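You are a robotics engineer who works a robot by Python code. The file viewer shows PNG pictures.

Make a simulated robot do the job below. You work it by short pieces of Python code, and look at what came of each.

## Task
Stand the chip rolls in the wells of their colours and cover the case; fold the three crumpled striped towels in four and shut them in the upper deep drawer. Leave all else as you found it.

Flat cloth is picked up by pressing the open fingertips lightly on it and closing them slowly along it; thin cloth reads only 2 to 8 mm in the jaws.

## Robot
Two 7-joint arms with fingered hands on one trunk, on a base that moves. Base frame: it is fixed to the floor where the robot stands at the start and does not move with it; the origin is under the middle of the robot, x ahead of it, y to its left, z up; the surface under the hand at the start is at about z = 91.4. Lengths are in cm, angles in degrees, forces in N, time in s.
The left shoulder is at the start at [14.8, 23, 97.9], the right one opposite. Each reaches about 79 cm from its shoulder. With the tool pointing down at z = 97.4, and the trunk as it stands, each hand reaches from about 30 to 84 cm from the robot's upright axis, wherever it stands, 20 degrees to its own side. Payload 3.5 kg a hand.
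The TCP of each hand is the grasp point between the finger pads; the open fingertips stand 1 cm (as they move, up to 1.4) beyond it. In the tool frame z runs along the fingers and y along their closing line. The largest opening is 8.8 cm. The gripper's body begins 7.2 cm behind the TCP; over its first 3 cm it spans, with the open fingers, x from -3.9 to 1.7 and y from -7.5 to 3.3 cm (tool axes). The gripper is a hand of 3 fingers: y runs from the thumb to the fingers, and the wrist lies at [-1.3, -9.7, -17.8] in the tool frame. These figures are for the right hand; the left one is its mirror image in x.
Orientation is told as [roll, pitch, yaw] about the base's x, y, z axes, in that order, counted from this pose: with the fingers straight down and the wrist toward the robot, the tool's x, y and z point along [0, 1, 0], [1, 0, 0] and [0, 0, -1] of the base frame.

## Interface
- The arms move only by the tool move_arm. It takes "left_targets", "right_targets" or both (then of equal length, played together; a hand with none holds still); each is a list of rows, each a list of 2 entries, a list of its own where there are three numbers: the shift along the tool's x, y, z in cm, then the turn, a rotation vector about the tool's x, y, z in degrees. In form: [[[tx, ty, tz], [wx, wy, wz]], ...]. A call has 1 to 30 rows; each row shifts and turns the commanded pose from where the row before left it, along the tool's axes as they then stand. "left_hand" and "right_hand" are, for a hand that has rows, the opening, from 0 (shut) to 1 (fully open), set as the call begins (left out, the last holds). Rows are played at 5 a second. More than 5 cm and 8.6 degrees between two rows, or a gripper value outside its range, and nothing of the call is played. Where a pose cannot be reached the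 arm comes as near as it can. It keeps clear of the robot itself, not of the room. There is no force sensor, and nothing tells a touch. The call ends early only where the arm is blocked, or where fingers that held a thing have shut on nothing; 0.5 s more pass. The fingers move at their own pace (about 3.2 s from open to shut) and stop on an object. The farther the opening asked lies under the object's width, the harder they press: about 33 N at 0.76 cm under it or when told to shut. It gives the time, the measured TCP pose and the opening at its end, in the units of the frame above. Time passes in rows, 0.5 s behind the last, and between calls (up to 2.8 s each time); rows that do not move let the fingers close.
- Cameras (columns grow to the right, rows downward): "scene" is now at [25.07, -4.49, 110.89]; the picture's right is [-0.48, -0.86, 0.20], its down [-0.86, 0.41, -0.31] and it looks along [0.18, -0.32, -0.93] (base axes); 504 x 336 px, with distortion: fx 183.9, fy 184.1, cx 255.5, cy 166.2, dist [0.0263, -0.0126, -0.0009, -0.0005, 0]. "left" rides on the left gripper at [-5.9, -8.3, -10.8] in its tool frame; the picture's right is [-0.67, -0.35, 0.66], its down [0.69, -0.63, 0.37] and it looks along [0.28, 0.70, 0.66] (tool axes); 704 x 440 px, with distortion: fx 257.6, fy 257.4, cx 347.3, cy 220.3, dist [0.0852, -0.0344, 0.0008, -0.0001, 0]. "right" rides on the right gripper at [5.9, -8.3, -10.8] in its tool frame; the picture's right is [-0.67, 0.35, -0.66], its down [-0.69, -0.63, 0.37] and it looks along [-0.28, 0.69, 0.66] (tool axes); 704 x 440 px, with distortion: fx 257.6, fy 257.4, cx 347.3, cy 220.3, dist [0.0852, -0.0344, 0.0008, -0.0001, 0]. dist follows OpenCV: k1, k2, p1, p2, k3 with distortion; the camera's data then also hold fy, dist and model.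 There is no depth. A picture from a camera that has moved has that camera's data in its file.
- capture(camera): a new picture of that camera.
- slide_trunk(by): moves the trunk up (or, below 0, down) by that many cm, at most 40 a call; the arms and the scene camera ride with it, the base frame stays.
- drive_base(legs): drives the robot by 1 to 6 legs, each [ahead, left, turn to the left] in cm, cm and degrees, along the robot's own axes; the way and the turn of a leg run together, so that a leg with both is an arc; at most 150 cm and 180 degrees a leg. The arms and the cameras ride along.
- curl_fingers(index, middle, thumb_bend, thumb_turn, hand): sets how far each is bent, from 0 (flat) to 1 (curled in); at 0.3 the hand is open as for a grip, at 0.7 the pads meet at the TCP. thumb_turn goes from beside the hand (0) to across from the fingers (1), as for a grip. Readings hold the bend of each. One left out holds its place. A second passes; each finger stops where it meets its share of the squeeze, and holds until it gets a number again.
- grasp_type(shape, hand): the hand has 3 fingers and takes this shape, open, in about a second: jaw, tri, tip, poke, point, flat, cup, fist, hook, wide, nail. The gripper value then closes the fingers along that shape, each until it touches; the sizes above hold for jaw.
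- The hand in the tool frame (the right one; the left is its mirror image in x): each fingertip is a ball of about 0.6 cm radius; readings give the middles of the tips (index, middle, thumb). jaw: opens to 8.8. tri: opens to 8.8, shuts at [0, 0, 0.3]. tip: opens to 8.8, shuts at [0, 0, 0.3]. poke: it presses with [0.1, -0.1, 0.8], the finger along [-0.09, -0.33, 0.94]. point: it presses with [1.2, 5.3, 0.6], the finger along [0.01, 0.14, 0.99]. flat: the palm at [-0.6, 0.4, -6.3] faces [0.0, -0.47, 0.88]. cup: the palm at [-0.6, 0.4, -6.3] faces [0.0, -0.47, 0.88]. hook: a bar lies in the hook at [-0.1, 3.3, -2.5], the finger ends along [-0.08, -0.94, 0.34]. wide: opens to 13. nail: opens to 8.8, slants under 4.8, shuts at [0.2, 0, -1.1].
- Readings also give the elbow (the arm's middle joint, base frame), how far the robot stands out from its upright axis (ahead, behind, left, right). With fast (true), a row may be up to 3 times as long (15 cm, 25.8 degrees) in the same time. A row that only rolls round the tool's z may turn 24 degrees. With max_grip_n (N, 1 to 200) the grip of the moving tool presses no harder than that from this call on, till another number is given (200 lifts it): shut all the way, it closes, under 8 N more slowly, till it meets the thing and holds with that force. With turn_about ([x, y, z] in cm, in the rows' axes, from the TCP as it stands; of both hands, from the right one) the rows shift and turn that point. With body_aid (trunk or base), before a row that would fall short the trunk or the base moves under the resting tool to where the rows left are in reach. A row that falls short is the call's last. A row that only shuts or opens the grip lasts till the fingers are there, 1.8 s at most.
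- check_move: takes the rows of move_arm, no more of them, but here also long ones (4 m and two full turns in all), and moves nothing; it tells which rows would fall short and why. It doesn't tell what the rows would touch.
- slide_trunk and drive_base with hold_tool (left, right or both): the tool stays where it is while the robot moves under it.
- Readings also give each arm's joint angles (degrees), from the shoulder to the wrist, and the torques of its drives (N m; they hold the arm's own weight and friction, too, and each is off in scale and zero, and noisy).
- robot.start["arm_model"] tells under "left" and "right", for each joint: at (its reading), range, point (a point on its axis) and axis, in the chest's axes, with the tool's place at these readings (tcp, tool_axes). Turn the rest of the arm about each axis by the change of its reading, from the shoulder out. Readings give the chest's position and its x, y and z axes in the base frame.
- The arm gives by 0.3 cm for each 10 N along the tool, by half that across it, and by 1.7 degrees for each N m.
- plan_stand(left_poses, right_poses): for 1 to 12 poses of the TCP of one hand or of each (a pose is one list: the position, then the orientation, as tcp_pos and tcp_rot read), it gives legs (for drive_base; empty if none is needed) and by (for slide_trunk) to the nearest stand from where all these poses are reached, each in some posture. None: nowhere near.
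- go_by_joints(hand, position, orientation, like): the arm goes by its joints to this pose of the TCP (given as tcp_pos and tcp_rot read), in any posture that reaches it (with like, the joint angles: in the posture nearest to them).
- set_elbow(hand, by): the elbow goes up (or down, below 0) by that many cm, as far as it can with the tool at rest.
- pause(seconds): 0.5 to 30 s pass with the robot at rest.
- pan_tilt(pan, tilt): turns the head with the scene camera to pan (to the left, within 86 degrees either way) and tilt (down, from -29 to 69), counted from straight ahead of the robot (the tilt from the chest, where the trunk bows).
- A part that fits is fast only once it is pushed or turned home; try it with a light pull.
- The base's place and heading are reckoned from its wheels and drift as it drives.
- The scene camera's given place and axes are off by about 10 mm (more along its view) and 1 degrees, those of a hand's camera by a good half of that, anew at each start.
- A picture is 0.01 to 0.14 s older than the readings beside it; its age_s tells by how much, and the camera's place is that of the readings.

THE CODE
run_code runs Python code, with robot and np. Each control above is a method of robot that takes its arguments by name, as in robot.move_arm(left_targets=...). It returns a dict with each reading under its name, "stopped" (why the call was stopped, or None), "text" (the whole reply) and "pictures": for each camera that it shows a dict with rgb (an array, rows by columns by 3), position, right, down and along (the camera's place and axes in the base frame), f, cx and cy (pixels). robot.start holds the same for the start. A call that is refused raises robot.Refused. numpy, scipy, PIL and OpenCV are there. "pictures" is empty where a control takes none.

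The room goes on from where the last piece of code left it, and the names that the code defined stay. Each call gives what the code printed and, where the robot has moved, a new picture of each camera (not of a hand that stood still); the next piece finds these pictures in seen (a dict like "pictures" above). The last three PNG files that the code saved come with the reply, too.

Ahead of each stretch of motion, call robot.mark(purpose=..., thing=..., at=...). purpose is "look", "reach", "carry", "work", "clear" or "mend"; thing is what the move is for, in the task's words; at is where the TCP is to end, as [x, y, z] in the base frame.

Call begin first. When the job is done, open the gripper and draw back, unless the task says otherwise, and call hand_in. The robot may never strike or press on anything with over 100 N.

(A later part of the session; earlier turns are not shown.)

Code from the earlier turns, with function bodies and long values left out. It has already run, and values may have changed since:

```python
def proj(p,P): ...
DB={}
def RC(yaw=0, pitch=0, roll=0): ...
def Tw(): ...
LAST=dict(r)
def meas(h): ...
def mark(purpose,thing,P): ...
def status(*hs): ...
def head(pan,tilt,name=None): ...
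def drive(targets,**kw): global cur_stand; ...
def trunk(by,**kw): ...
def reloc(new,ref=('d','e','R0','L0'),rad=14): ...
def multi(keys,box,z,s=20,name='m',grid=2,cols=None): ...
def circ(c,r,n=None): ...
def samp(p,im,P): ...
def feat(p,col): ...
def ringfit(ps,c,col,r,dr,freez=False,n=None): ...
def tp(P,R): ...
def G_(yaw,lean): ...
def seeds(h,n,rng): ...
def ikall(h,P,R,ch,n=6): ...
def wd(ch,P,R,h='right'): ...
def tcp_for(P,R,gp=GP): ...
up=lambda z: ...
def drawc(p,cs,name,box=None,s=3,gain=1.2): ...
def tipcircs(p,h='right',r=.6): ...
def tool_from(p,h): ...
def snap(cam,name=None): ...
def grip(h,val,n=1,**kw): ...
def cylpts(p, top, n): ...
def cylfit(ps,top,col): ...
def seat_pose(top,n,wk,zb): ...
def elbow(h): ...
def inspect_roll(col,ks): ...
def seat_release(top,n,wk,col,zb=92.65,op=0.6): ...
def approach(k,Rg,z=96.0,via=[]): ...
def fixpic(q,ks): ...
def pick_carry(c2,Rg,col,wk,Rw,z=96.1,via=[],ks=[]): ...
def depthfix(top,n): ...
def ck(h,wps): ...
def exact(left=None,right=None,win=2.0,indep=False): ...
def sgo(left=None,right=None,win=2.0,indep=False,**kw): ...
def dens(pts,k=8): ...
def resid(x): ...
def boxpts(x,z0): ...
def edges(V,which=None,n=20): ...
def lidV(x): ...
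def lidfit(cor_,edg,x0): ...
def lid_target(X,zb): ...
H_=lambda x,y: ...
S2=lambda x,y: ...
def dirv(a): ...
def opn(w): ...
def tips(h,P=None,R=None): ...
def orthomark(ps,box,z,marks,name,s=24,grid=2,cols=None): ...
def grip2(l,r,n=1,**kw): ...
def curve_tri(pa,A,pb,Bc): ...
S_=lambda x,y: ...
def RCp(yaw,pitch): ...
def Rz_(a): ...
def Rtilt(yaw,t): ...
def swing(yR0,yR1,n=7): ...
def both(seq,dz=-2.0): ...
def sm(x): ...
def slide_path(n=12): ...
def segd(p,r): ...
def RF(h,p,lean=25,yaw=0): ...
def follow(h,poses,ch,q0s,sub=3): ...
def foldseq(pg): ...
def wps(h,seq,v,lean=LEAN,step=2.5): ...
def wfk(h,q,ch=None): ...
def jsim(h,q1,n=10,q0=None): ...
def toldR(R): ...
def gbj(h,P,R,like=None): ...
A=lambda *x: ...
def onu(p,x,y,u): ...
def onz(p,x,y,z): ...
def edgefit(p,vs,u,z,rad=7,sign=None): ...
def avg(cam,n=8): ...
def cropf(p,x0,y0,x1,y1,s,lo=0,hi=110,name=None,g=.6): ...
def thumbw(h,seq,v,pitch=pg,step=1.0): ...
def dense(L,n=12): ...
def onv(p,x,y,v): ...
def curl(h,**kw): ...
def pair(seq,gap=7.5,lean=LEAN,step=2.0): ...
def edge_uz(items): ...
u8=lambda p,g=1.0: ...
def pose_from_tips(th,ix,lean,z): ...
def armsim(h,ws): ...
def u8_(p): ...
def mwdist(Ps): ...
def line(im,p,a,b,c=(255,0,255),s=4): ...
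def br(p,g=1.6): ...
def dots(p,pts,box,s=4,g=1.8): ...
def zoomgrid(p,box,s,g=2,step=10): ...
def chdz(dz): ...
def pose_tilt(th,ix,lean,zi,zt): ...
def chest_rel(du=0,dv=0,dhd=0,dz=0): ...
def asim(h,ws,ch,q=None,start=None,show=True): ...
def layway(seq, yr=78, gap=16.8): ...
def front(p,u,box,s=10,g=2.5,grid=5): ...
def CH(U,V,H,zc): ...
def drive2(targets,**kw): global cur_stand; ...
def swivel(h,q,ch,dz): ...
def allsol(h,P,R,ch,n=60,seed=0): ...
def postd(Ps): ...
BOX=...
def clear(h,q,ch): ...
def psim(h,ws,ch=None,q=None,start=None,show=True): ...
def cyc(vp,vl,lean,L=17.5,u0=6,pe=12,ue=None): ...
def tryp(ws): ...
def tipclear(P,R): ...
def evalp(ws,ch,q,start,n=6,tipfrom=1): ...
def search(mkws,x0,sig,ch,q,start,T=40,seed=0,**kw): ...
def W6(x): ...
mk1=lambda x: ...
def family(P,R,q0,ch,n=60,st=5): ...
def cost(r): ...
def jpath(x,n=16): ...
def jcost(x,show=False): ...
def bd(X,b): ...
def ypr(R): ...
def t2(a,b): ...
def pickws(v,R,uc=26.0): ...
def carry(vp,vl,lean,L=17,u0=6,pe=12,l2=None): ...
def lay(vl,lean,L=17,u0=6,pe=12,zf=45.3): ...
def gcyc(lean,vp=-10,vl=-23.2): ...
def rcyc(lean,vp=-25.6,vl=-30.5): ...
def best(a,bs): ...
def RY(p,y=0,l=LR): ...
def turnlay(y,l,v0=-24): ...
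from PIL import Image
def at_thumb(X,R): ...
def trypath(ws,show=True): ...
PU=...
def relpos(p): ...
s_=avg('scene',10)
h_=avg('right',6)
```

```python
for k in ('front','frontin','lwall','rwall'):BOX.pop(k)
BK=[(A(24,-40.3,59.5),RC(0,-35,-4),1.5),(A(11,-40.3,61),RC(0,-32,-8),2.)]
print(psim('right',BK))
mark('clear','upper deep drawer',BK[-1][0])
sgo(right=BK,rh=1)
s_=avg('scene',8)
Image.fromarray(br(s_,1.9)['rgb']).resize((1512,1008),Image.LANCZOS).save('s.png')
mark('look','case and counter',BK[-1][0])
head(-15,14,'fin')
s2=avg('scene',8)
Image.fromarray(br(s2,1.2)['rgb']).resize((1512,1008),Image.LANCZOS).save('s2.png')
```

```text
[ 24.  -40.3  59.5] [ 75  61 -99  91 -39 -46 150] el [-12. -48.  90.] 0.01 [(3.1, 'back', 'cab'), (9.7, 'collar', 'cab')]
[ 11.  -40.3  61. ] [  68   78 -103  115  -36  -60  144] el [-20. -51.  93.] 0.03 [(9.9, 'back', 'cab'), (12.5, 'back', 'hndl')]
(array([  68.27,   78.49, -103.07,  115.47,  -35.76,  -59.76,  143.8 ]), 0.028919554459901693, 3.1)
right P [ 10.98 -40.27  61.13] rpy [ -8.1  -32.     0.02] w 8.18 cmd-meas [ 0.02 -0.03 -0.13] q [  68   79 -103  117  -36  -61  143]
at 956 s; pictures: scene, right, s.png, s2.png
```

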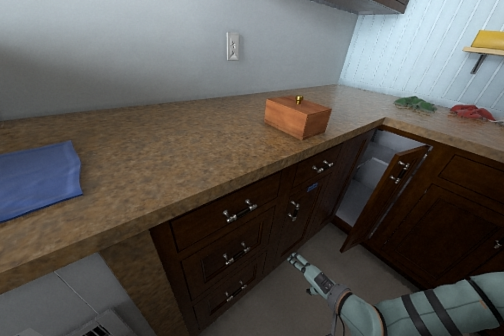

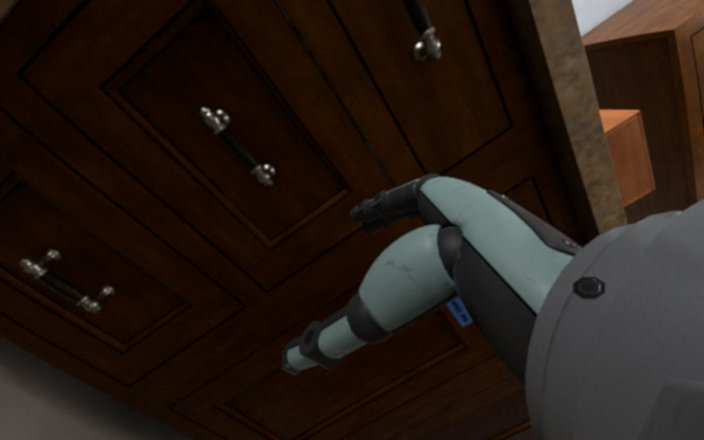

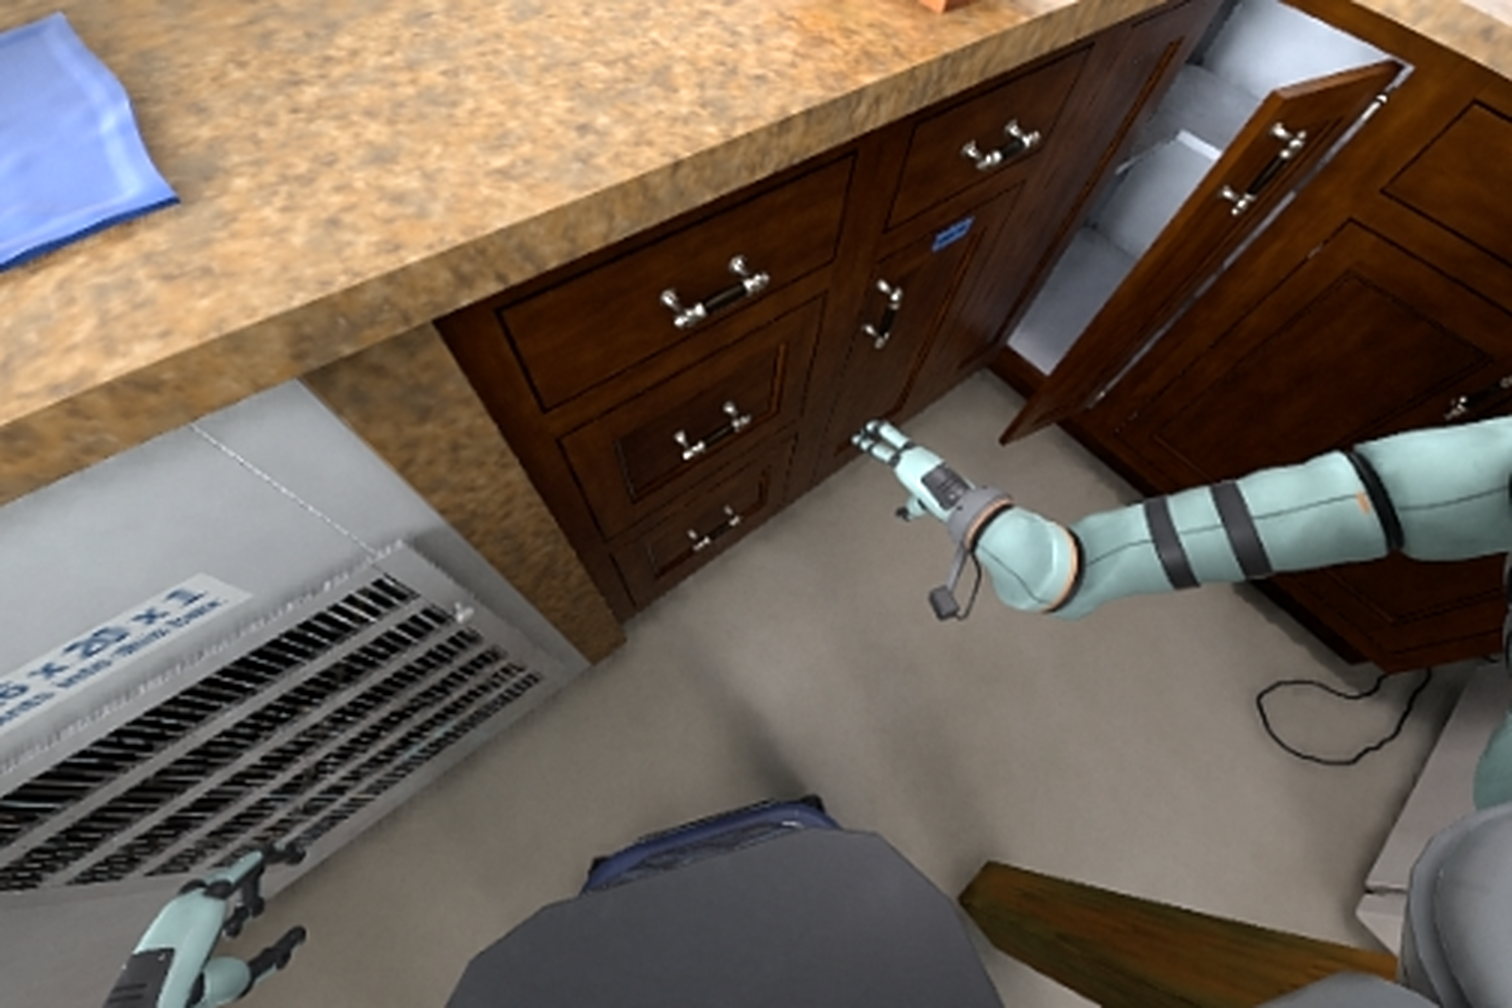

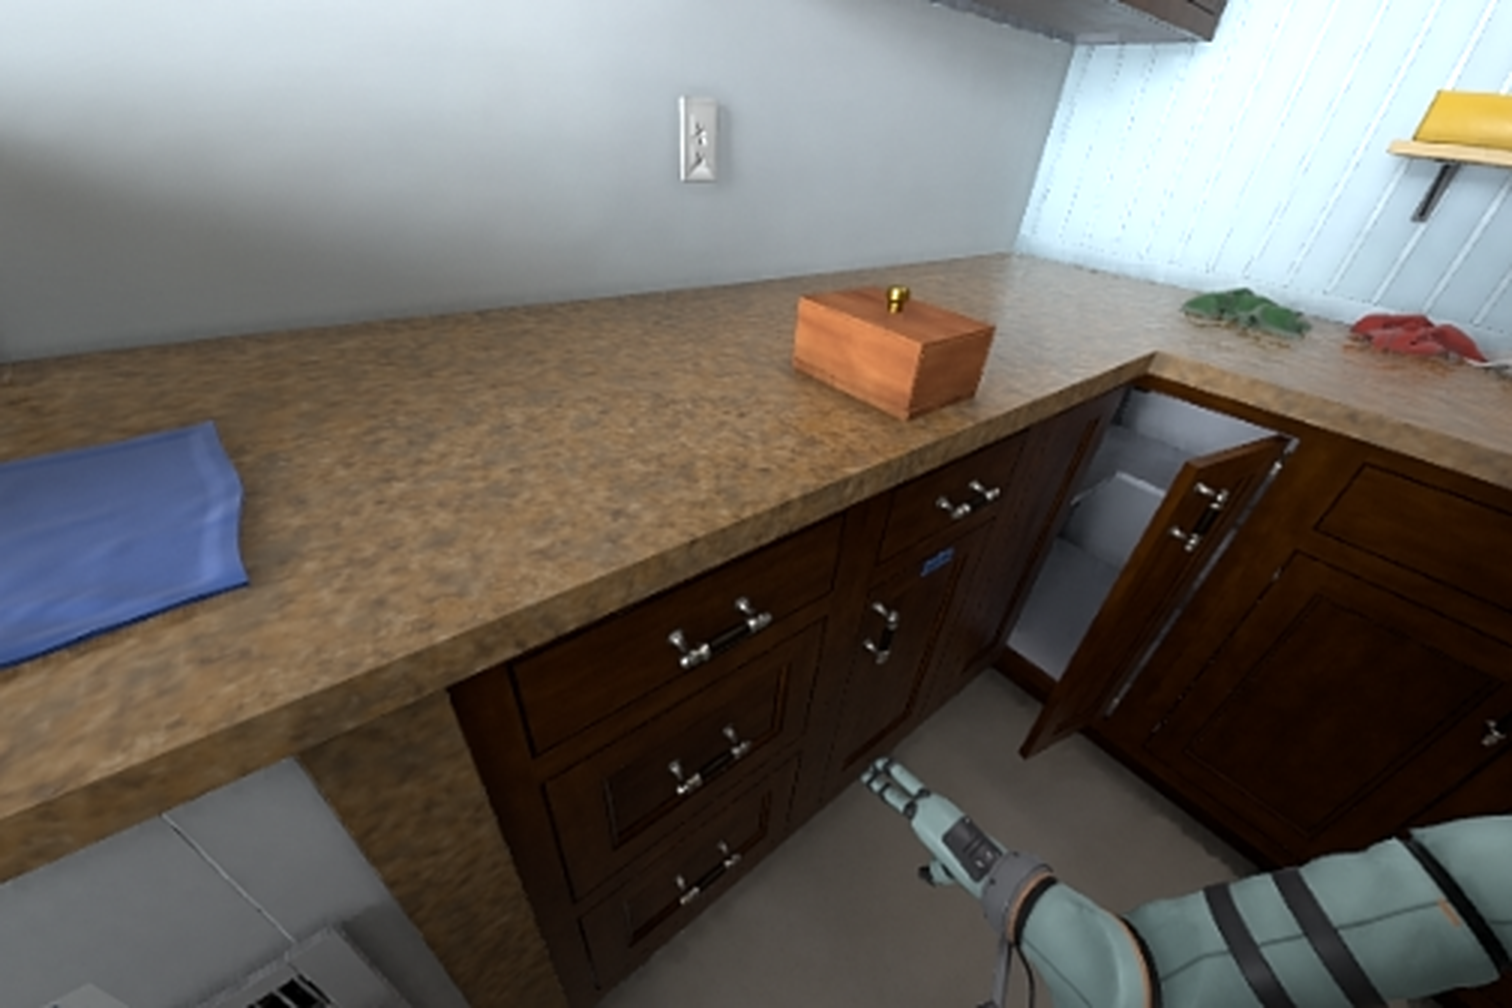

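```python
s2=avg('scene',16)
a=zoomgrid(s2,(385,80,504,135),10,1.3,10);b=zoomgrid(s2,(240,85,359,145),10,1.3,10)
Image.fromarray(np.concatenate([a,b],0)).save('z.png')
status()
```

```text
left P [11.9  21.06 60.45] rpy [ -9.9   -9.9  -25.08] w 3.99 cmd-meas [0.01 0.01 0.03] q [-41  41  -1 142  16 -31  45]
right P [ 11.02 -40.27  61.15] rpy [ -8.1  -32.     0.02] w 8.18 cmd-meas [-0.02 -0.03 -0.15] q [  68   79 -103  117  -36  -60  143]
at 961 s; pictures: z.png
```

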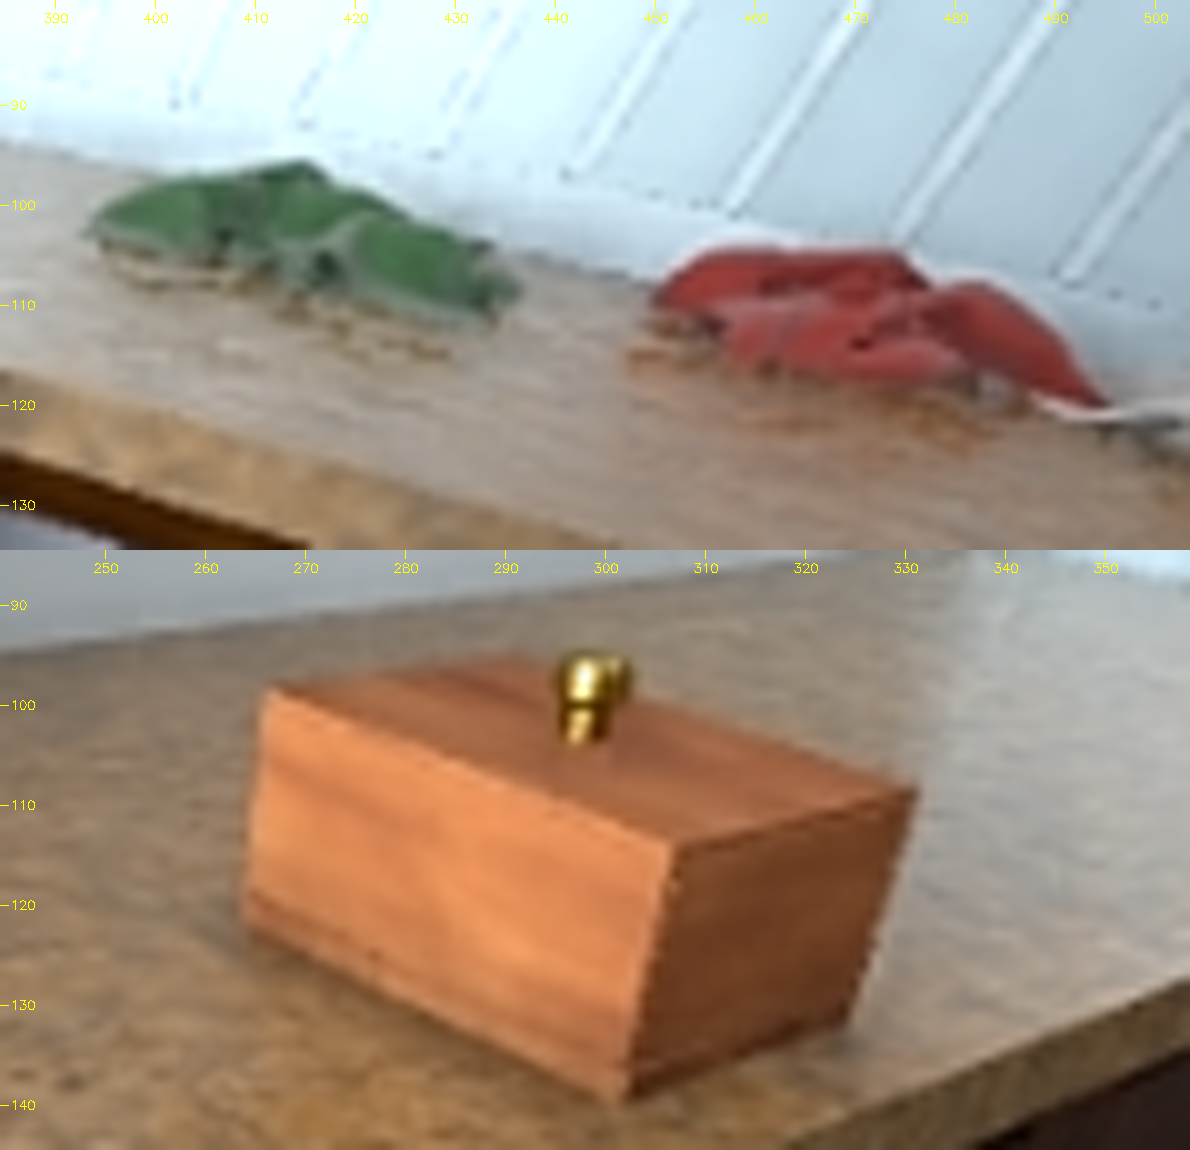

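Request:
hand_in()

```text
Handed in.
```

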